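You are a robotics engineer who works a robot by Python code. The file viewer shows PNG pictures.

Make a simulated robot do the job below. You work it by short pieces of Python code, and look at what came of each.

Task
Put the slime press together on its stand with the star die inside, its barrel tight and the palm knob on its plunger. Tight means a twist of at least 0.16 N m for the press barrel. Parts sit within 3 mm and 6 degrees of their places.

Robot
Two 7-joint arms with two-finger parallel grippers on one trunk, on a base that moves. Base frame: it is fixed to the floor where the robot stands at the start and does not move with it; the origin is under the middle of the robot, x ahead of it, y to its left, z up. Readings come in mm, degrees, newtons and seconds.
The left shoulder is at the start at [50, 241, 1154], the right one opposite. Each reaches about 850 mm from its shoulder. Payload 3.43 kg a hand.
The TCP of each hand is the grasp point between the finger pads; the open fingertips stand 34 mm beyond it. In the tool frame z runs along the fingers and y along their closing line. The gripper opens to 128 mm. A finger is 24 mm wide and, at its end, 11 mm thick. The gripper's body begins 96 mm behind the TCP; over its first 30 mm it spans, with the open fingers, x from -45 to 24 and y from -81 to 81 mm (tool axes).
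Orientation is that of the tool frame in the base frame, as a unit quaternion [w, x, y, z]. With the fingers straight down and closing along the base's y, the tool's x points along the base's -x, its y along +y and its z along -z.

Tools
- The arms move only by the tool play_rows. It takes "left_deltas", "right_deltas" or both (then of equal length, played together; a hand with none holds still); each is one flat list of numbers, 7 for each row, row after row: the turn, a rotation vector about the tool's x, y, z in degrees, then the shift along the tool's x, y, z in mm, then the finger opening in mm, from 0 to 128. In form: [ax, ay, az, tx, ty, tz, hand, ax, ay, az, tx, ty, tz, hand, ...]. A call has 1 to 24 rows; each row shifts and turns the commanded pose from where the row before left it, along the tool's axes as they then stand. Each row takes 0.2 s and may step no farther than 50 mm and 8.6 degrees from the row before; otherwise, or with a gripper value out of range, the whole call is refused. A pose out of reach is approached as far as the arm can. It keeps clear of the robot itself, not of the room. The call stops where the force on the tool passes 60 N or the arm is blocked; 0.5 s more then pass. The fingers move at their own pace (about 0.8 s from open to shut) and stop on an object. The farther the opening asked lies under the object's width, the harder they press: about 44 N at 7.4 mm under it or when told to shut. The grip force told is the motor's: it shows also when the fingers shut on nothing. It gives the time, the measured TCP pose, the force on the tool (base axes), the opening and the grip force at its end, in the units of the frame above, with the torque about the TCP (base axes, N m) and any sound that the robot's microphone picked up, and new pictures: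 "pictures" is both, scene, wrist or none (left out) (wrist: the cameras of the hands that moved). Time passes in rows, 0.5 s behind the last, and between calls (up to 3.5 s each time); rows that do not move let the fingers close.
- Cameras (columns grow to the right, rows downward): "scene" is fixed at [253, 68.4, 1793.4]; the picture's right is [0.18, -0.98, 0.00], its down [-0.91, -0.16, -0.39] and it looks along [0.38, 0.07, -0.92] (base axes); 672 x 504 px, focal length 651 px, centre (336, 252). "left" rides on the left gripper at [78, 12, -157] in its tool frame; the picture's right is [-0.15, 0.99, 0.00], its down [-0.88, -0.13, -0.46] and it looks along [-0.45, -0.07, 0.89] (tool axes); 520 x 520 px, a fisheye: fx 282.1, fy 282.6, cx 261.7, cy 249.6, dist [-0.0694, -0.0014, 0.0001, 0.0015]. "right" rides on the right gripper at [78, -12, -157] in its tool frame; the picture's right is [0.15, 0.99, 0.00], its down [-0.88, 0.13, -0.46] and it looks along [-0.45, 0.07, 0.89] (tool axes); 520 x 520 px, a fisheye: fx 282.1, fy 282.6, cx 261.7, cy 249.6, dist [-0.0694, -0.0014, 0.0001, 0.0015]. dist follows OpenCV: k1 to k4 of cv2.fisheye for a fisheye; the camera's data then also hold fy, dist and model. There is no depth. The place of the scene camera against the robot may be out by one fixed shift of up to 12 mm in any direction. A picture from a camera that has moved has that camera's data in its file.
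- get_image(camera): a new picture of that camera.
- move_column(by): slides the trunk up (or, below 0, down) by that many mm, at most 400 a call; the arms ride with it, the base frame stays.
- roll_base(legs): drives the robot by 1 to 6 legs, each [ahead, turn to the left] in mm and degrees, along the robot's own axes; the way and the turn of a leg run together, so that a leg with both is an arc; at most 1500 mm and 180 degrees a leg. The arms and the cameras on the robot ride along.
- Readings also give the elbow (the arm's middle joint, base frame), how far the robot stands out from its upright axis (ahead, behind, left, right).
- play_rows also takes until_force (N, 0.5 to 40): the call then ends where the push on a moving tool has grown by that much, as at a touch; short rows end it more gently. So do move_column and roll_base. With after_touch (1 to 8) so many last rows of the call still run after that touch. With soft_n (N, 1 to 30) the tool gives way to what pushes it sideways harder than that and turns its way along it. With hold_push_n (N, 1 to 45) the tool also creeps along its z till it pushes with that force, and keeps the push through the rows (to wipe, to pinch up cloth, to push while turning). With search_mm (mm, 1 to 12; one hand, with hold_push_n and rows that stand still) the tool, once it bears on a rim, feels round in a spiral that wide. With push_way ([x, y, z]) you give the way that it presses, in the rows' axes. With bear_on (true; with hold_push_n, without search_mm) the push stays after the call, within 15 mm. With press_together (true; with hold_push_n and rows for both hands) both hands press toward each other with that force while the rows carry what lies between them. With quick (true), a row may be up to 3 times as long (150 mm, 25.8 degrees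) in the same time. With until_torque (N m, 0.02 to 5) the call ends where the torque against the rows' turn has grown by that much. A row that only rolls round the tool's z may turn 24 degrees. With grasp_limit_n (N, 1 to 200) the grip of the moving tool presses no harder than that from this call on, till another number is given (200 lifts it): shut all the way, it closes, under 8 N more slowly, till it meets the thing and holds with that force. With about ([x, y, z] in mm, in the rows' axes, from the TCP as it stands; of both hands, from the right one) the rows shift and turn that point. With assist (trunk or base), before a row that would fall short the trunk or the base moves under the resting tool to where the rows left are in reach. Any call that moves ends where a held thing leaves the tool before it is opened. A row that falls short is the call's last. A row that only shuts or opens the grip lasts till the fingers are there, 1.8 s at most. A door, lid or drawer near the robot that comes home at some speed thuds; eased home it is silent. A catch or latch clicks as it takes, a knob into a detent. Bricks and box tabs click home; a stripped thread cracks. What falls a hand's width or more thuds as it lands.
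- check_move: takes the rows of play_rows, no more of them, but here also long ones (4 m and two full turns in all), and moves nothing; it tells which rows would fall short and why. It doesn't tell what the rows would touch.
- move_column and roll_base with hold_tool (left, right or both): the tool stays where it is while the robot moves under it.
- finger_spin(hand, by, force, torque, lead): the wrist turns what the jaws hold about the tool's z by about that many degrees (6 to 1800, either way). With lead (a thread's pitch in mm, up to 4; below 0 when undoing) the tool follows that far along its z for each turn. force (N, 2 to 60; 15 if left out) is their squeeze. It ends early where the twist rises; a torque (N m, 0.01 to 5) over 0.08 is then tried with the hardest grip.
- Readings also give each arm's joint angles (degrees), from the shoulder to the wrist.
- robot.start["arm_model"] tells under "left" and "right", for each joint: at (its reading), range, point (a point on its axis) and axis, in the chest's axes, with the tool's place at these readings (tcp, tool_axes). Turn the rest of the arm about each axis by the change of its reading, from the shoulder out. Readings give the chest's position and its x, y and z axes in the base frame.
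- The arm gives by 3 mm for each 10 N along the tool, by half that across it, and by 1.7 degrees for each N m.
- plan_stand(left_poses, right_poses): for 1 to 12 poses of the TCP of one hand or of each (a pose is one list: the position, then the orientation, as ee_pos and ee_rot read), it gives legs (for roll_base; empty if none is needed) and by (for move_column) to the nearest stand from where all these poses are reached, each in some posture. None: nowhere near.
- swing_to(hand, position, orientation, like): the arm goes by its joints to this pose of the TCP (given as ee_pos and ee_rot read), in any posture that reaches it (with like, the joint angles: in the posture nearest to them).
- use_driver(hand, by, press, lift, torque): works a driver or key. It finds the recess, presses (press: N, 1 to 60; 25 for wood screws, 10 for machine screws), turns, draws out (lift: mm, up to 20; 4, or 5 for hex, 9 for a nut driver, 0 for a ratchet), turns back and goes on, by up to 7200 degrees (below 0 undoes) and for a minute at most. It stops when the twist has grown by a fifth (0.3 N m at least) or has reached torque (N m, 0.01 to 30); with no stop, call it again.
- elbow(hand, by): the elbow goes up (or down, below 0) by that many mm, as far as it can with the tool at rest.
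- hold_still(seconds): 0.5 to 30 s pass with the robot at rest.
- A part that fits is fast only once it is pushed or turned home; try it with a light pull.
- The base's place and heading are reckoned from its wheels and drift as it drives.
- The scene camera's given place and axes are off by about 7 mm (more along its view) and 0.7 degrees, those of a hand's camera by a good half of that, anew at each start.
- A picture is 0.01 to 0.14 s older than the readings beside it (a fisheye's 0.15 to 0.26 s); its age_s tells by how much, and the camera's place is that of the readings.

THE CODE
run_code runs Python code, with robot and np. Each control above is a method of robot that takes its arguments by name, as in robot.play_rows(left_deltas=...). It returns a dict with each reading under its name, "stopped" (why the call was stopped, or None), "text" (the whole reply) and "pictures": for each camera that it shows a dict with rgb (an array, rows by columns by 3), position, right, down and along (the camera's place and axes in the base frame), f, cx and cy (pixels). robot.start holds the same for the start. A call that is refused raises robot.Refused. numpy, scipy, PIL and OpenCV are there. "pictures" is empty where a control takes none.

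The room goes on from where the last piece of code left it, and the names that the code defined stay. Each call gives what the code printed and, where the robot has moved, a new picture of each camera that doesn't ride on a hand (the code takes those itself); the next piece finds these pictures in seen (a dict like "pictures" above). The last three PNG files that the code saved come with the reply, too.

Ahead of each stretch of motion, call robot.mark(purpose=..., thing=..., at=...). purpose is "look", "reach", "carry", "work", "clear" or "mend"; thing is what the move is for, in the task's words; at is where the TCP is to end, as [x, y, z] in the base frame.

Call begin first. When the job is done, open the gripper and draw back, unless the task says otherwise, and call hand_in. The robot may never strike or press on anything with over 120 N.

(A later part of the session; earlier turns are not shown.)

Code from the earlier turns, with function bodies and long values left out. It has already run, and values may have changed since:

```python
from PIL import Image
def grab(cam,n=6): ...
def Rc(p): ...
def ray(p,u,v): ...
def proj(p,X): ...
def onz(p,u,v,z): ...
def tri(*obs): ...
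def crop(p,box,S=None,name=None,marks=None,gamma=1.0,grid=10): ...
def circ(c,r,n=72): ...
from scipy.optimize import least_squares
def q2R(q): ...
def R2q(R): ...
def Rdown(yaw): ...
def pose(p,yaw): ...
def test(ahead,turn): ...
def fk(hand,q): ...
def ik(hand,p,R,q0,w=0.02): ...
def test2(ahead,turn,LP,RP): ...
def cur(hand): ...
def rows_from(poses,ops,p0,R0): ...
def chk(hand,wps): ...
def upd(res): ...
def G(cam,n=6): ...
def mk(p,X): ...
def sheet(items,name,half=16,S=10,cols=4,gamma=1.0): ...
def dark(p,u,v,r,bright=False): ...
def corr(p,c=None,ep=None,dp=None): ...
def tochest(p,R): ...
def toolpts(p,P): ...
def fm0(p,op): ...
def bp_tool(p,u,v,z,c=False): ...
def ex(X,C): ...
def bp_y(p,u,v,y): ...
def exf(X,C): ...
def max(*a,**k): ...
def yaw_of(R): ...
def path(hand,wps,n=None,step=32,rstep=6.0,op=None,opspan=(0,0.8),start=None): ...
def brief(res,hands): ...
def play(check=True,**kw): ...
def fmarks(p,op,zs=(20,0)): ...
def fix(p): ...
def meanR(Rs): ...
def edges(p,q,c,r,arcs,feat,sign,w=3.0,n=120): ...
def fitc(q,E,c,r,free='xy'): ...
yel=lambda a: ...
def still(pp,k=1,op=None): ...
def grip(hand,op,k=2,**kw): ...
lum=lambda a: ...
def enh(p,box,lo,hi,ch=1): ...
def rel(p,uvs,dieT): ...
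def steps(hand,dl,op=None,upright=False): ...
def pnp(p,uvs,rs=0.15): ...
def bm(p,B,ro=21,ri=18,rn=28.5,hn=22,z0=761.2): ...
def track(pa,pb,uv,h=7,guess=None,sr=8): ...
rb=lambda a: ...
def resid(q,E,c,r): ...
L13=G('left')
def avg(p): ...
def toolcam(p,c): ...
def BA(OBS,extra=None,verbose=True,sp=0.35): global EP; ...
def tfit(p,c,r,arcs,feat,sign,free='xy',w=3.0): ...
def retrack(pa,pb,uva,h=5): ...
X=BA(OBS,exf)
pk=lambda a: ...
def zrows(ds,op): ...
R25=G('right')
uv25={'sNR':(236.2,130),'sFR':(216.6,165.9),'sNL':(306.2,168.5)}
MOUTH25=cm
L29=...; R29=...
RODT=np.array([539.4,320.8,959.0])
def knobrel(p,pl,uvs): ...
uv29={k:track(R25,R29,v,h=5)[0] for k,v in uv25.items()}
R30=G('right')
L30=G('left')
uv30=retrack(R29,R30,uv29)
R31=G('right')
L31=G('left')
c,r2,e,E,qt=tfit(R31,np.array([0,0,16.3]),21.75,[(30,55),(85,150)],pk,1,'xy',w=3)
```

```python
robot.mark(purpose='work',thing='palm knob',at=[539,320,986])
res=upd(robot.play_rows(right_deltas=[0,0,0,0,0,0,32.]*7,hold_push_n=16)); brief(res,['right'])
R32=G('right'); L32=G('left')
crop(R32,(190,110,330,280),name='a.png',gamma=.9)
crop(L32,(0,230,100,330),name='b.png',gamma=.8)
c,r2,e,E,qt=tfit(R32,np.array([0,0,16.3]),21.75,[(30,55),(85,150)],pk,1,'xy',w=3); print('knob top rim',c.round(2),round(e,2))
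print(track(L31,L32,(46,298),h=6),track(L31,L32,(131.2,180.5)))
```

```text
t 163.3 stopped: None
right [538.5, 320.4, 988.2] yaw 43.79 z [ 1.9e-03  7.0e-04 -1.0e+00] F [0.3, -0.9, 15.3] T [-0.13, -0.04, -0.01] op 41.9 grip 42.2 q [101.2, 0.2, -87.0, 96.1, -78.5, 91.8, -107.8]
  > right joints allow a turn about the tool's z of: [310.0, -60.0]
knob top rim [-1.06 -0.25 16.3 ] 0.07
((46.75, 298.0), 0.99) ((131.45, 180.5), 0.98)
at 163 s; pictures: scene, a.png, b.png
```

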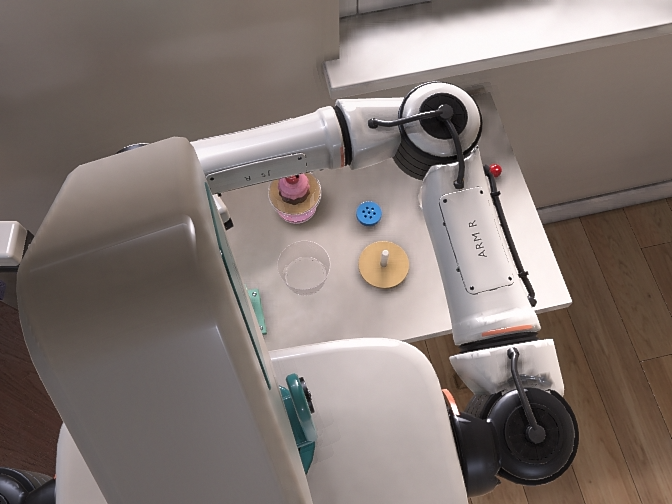

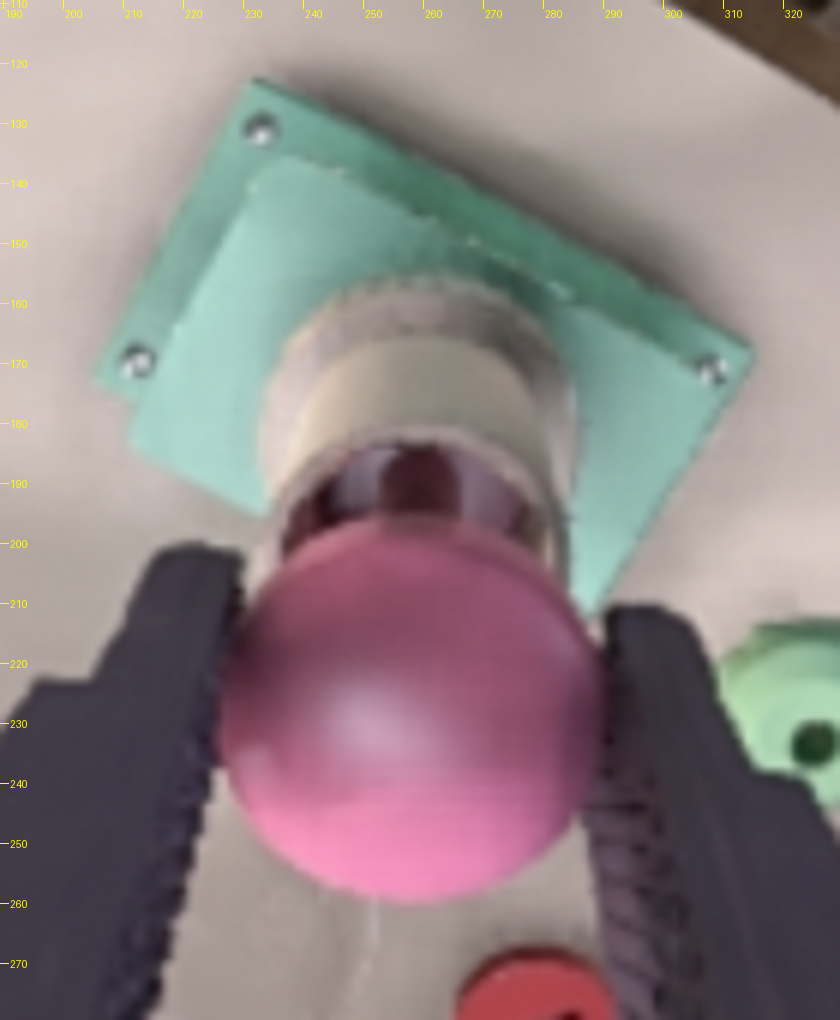

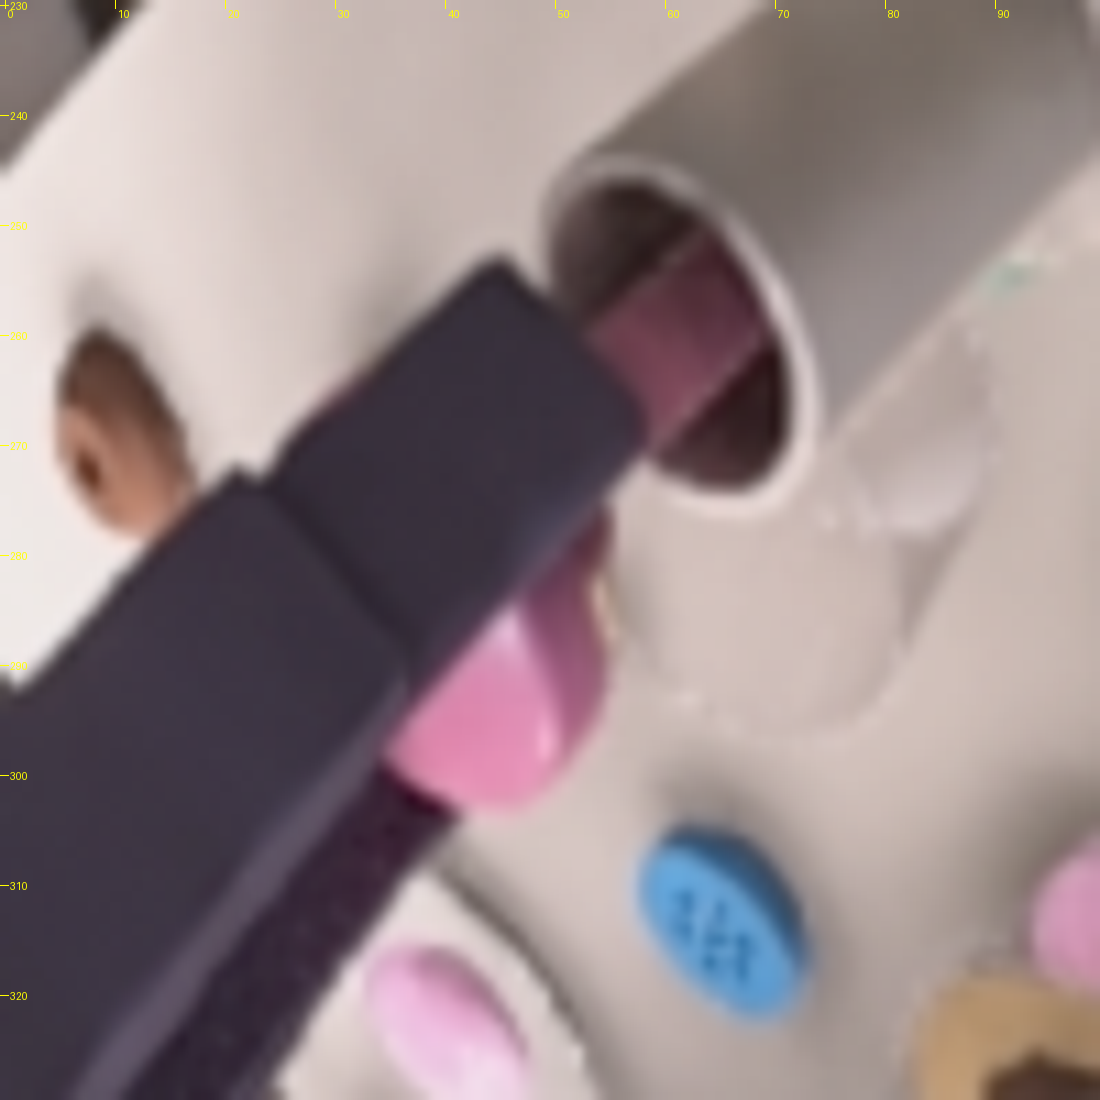

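```python
robot.mark(purpose='clear',thing='palm knob',at=[600,190,1055])
p0,R0_=cur('right')
pp=path('right',[([538.5,320.4,1035],44),([556,290,1058],41),([600,190,1055],32)],step=26)
poses=[(p0+[0,0,1.5],R0_),(p0+[0,0,3],R0_),(p0+[0,0,4],R0_),(p0+[0,0,5],R0_)]
pp=path('right',[([538.5,320.4,1040],44),([556,290,1062],41),([600,190,1060],32)],step=26,start=poses[-1])
poses+=pp[0]+[pp[0][-1]]; ops=[48,60,70,76]+[80]*(len(pp[0])+1)
res=play(right=(poses,ops,(p0,R0_)))
R33=G('right'); L33=G('left'); S33=G('scene')
crop(L33,(10,160,170,320),name='a.png',gamma=.8)
crop(R33,(270,90,470,280),name='b.png',marks=mk(fix(R33),{k:X[k] for k in('sNR','sFR','red','green')}))
a=crop(L33,(0,100,320,340),S=2,grid=0,gamma=.8,marks=mk(fix(L33),{k:X[k] for k in('red','green','blue','brown','peg')})); b=crop(R33,(60,60,520,340),S=2,grid=0,marks=mk(fix(R33),{k:X[k] for k in('red','green','blue','brown','peg','pinkh')}))
o=Image.new('RGB',(920,1040)); o.paste(a,(0,0)); o.paste(b,(0,480)); o.save('c.png')
```

```text
t 166.8 stopped: None
right [600.6, 188.9, 1051.7] yaw 31.94 z [-0.0058 -0.0017 -1.    ] F [0.8, -0.3, -0.4] T [-0.02, -0.02, -0.01] op 80.1 grip 0.1 q [105.7, 26.1, -80.3, 111.1, -70.3, 100.1, -104.5]
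  > right joints allow a turn about the tool's z of: [320.0, -70.0]
at 167 s; pictures: scene, a.png, b.png, c.png
```

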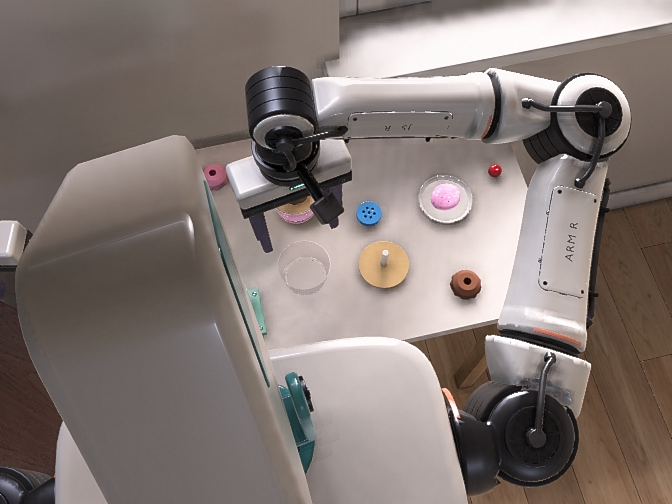

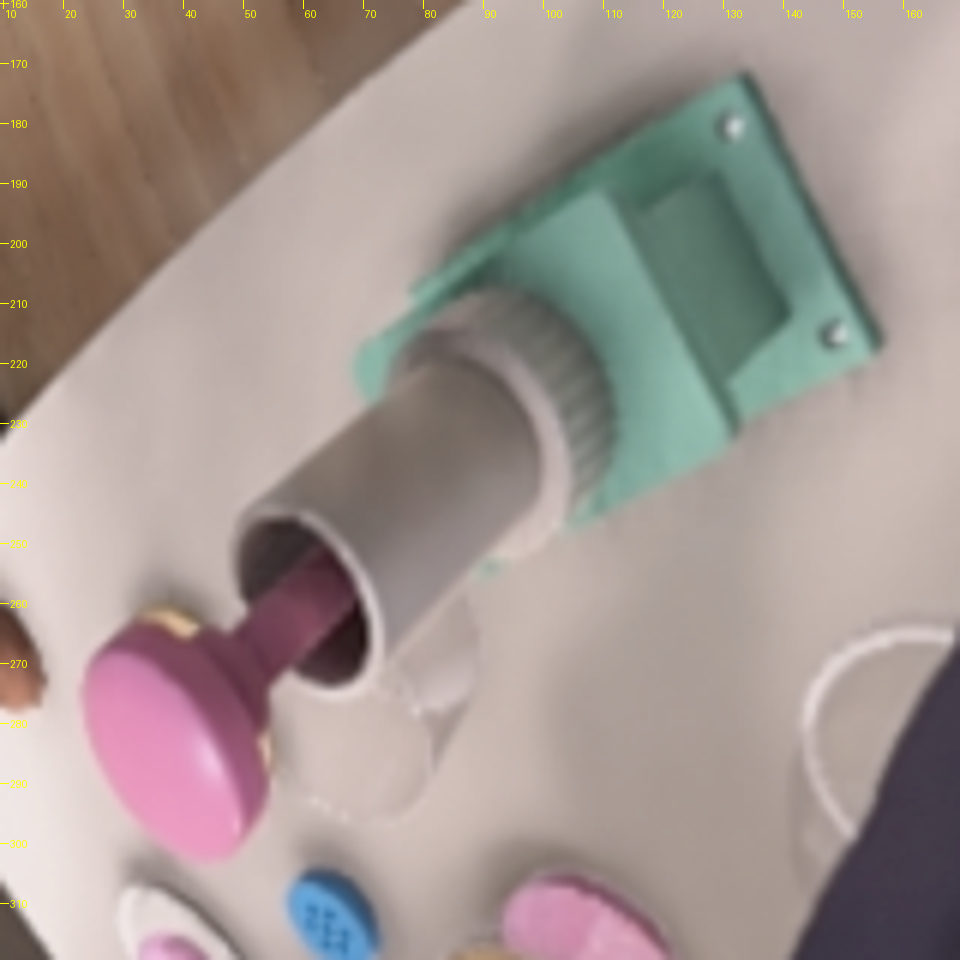

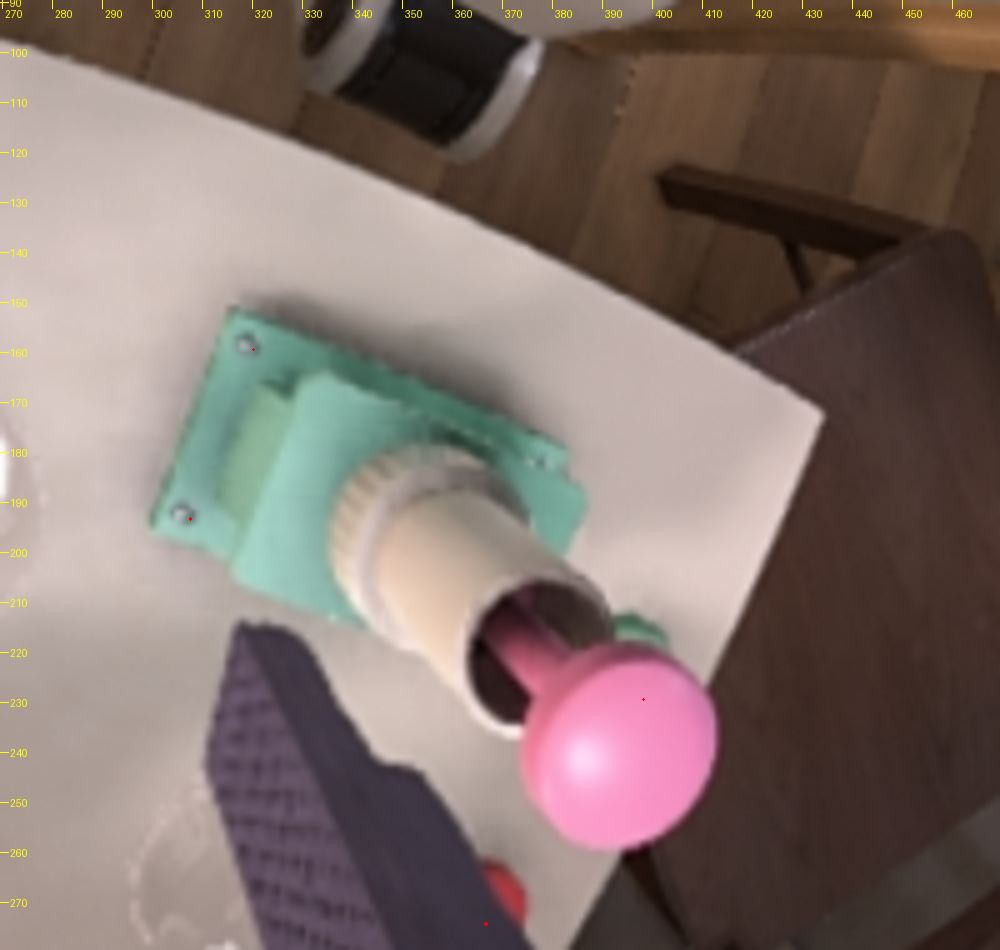

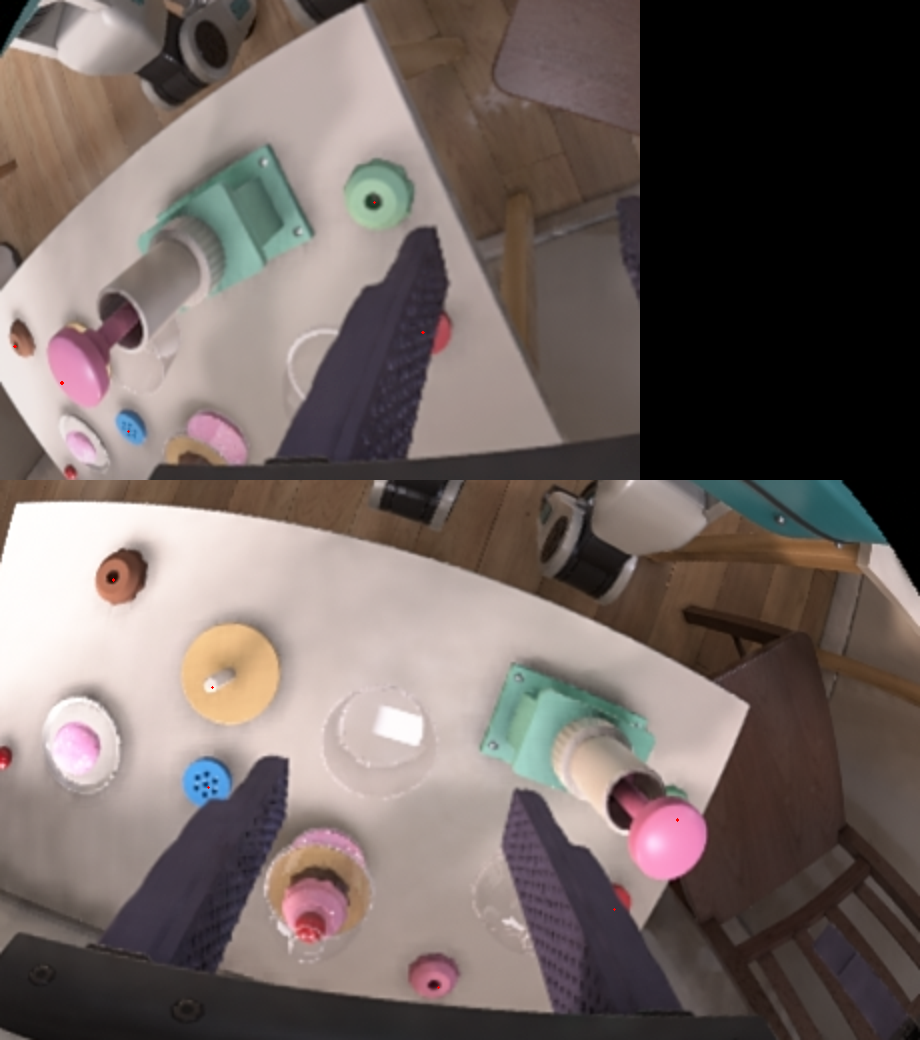

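```python
qr=pnp(R33,{'sNR':(318.7,158.3),'sFR':(305.9,192.3),'blue':dark(R33,163.5,212.5,2.5)[1:],'brown':dark(R33,116.5,109,5)[1:]},rs=.2)[0]
ql=pnp(L33,retrack(L13,L33,{'sNL':(131.2,180.7),'sFL':(148.5,215.5),'green':(186.15,200.6)}))[0]
c=np.array([539,320,973.]); 
for _ in range(2):
    Er=edges(R33,qr,c,21.75,[(320,130)],pk,1,w=3); El=edges(L33,ql,c,21.75,[(230,20)],lambda a:a[...,0],0,w=2.5)
    s=least_squares(lambda y:np.r_[resid(qr,Er,y,21.75),resid(ql,El,y,21.75)],c,loss='soft_l1',f_scale=.4); c=s.x
print('knob rim - neck',(c-X['neck']).round(1),'mouth - neck',(X['mouth']-X['neck']).round(1))
a=crop(L33,(15,240,85,310),S=8,gamma=.8,marks=[(proj(ql,circ(c,21.75)),(255,255,0))]); b=crop(R33,(355,195,425,265),S=8,marks=[(proj(qr,circ(c,21.75)),(255,255,0))])
Image.fromarray(np.hstack([a,b])).save('a.png')
```

```text
knob rim - neck [ -0.    0.7 142.4] mouth - neck [ 0.1 -0.4 87.4]
at 167 s; pictures: a.png
```

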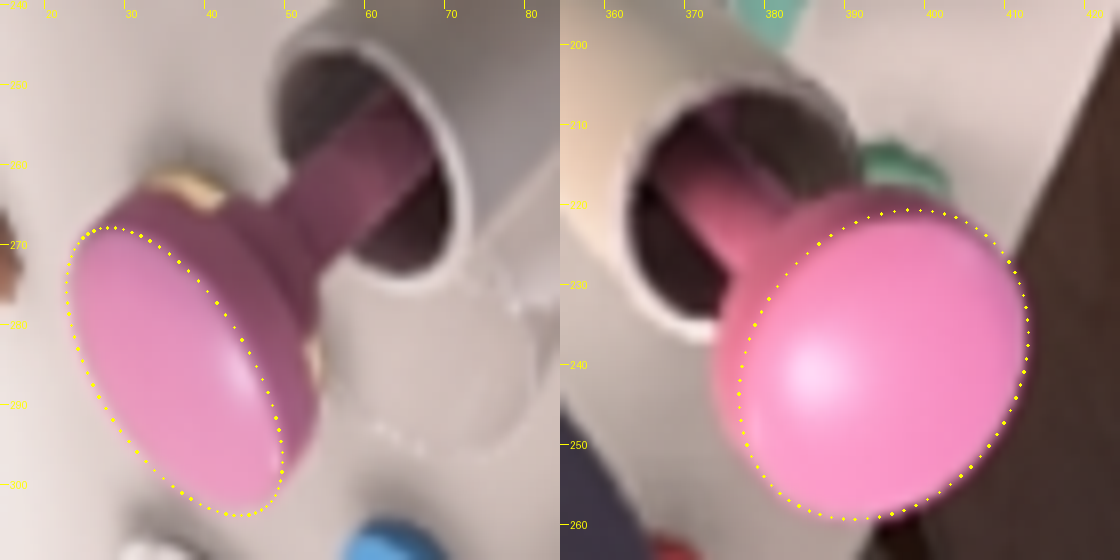

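Request:
hand_in()

```text
Handed in.
```

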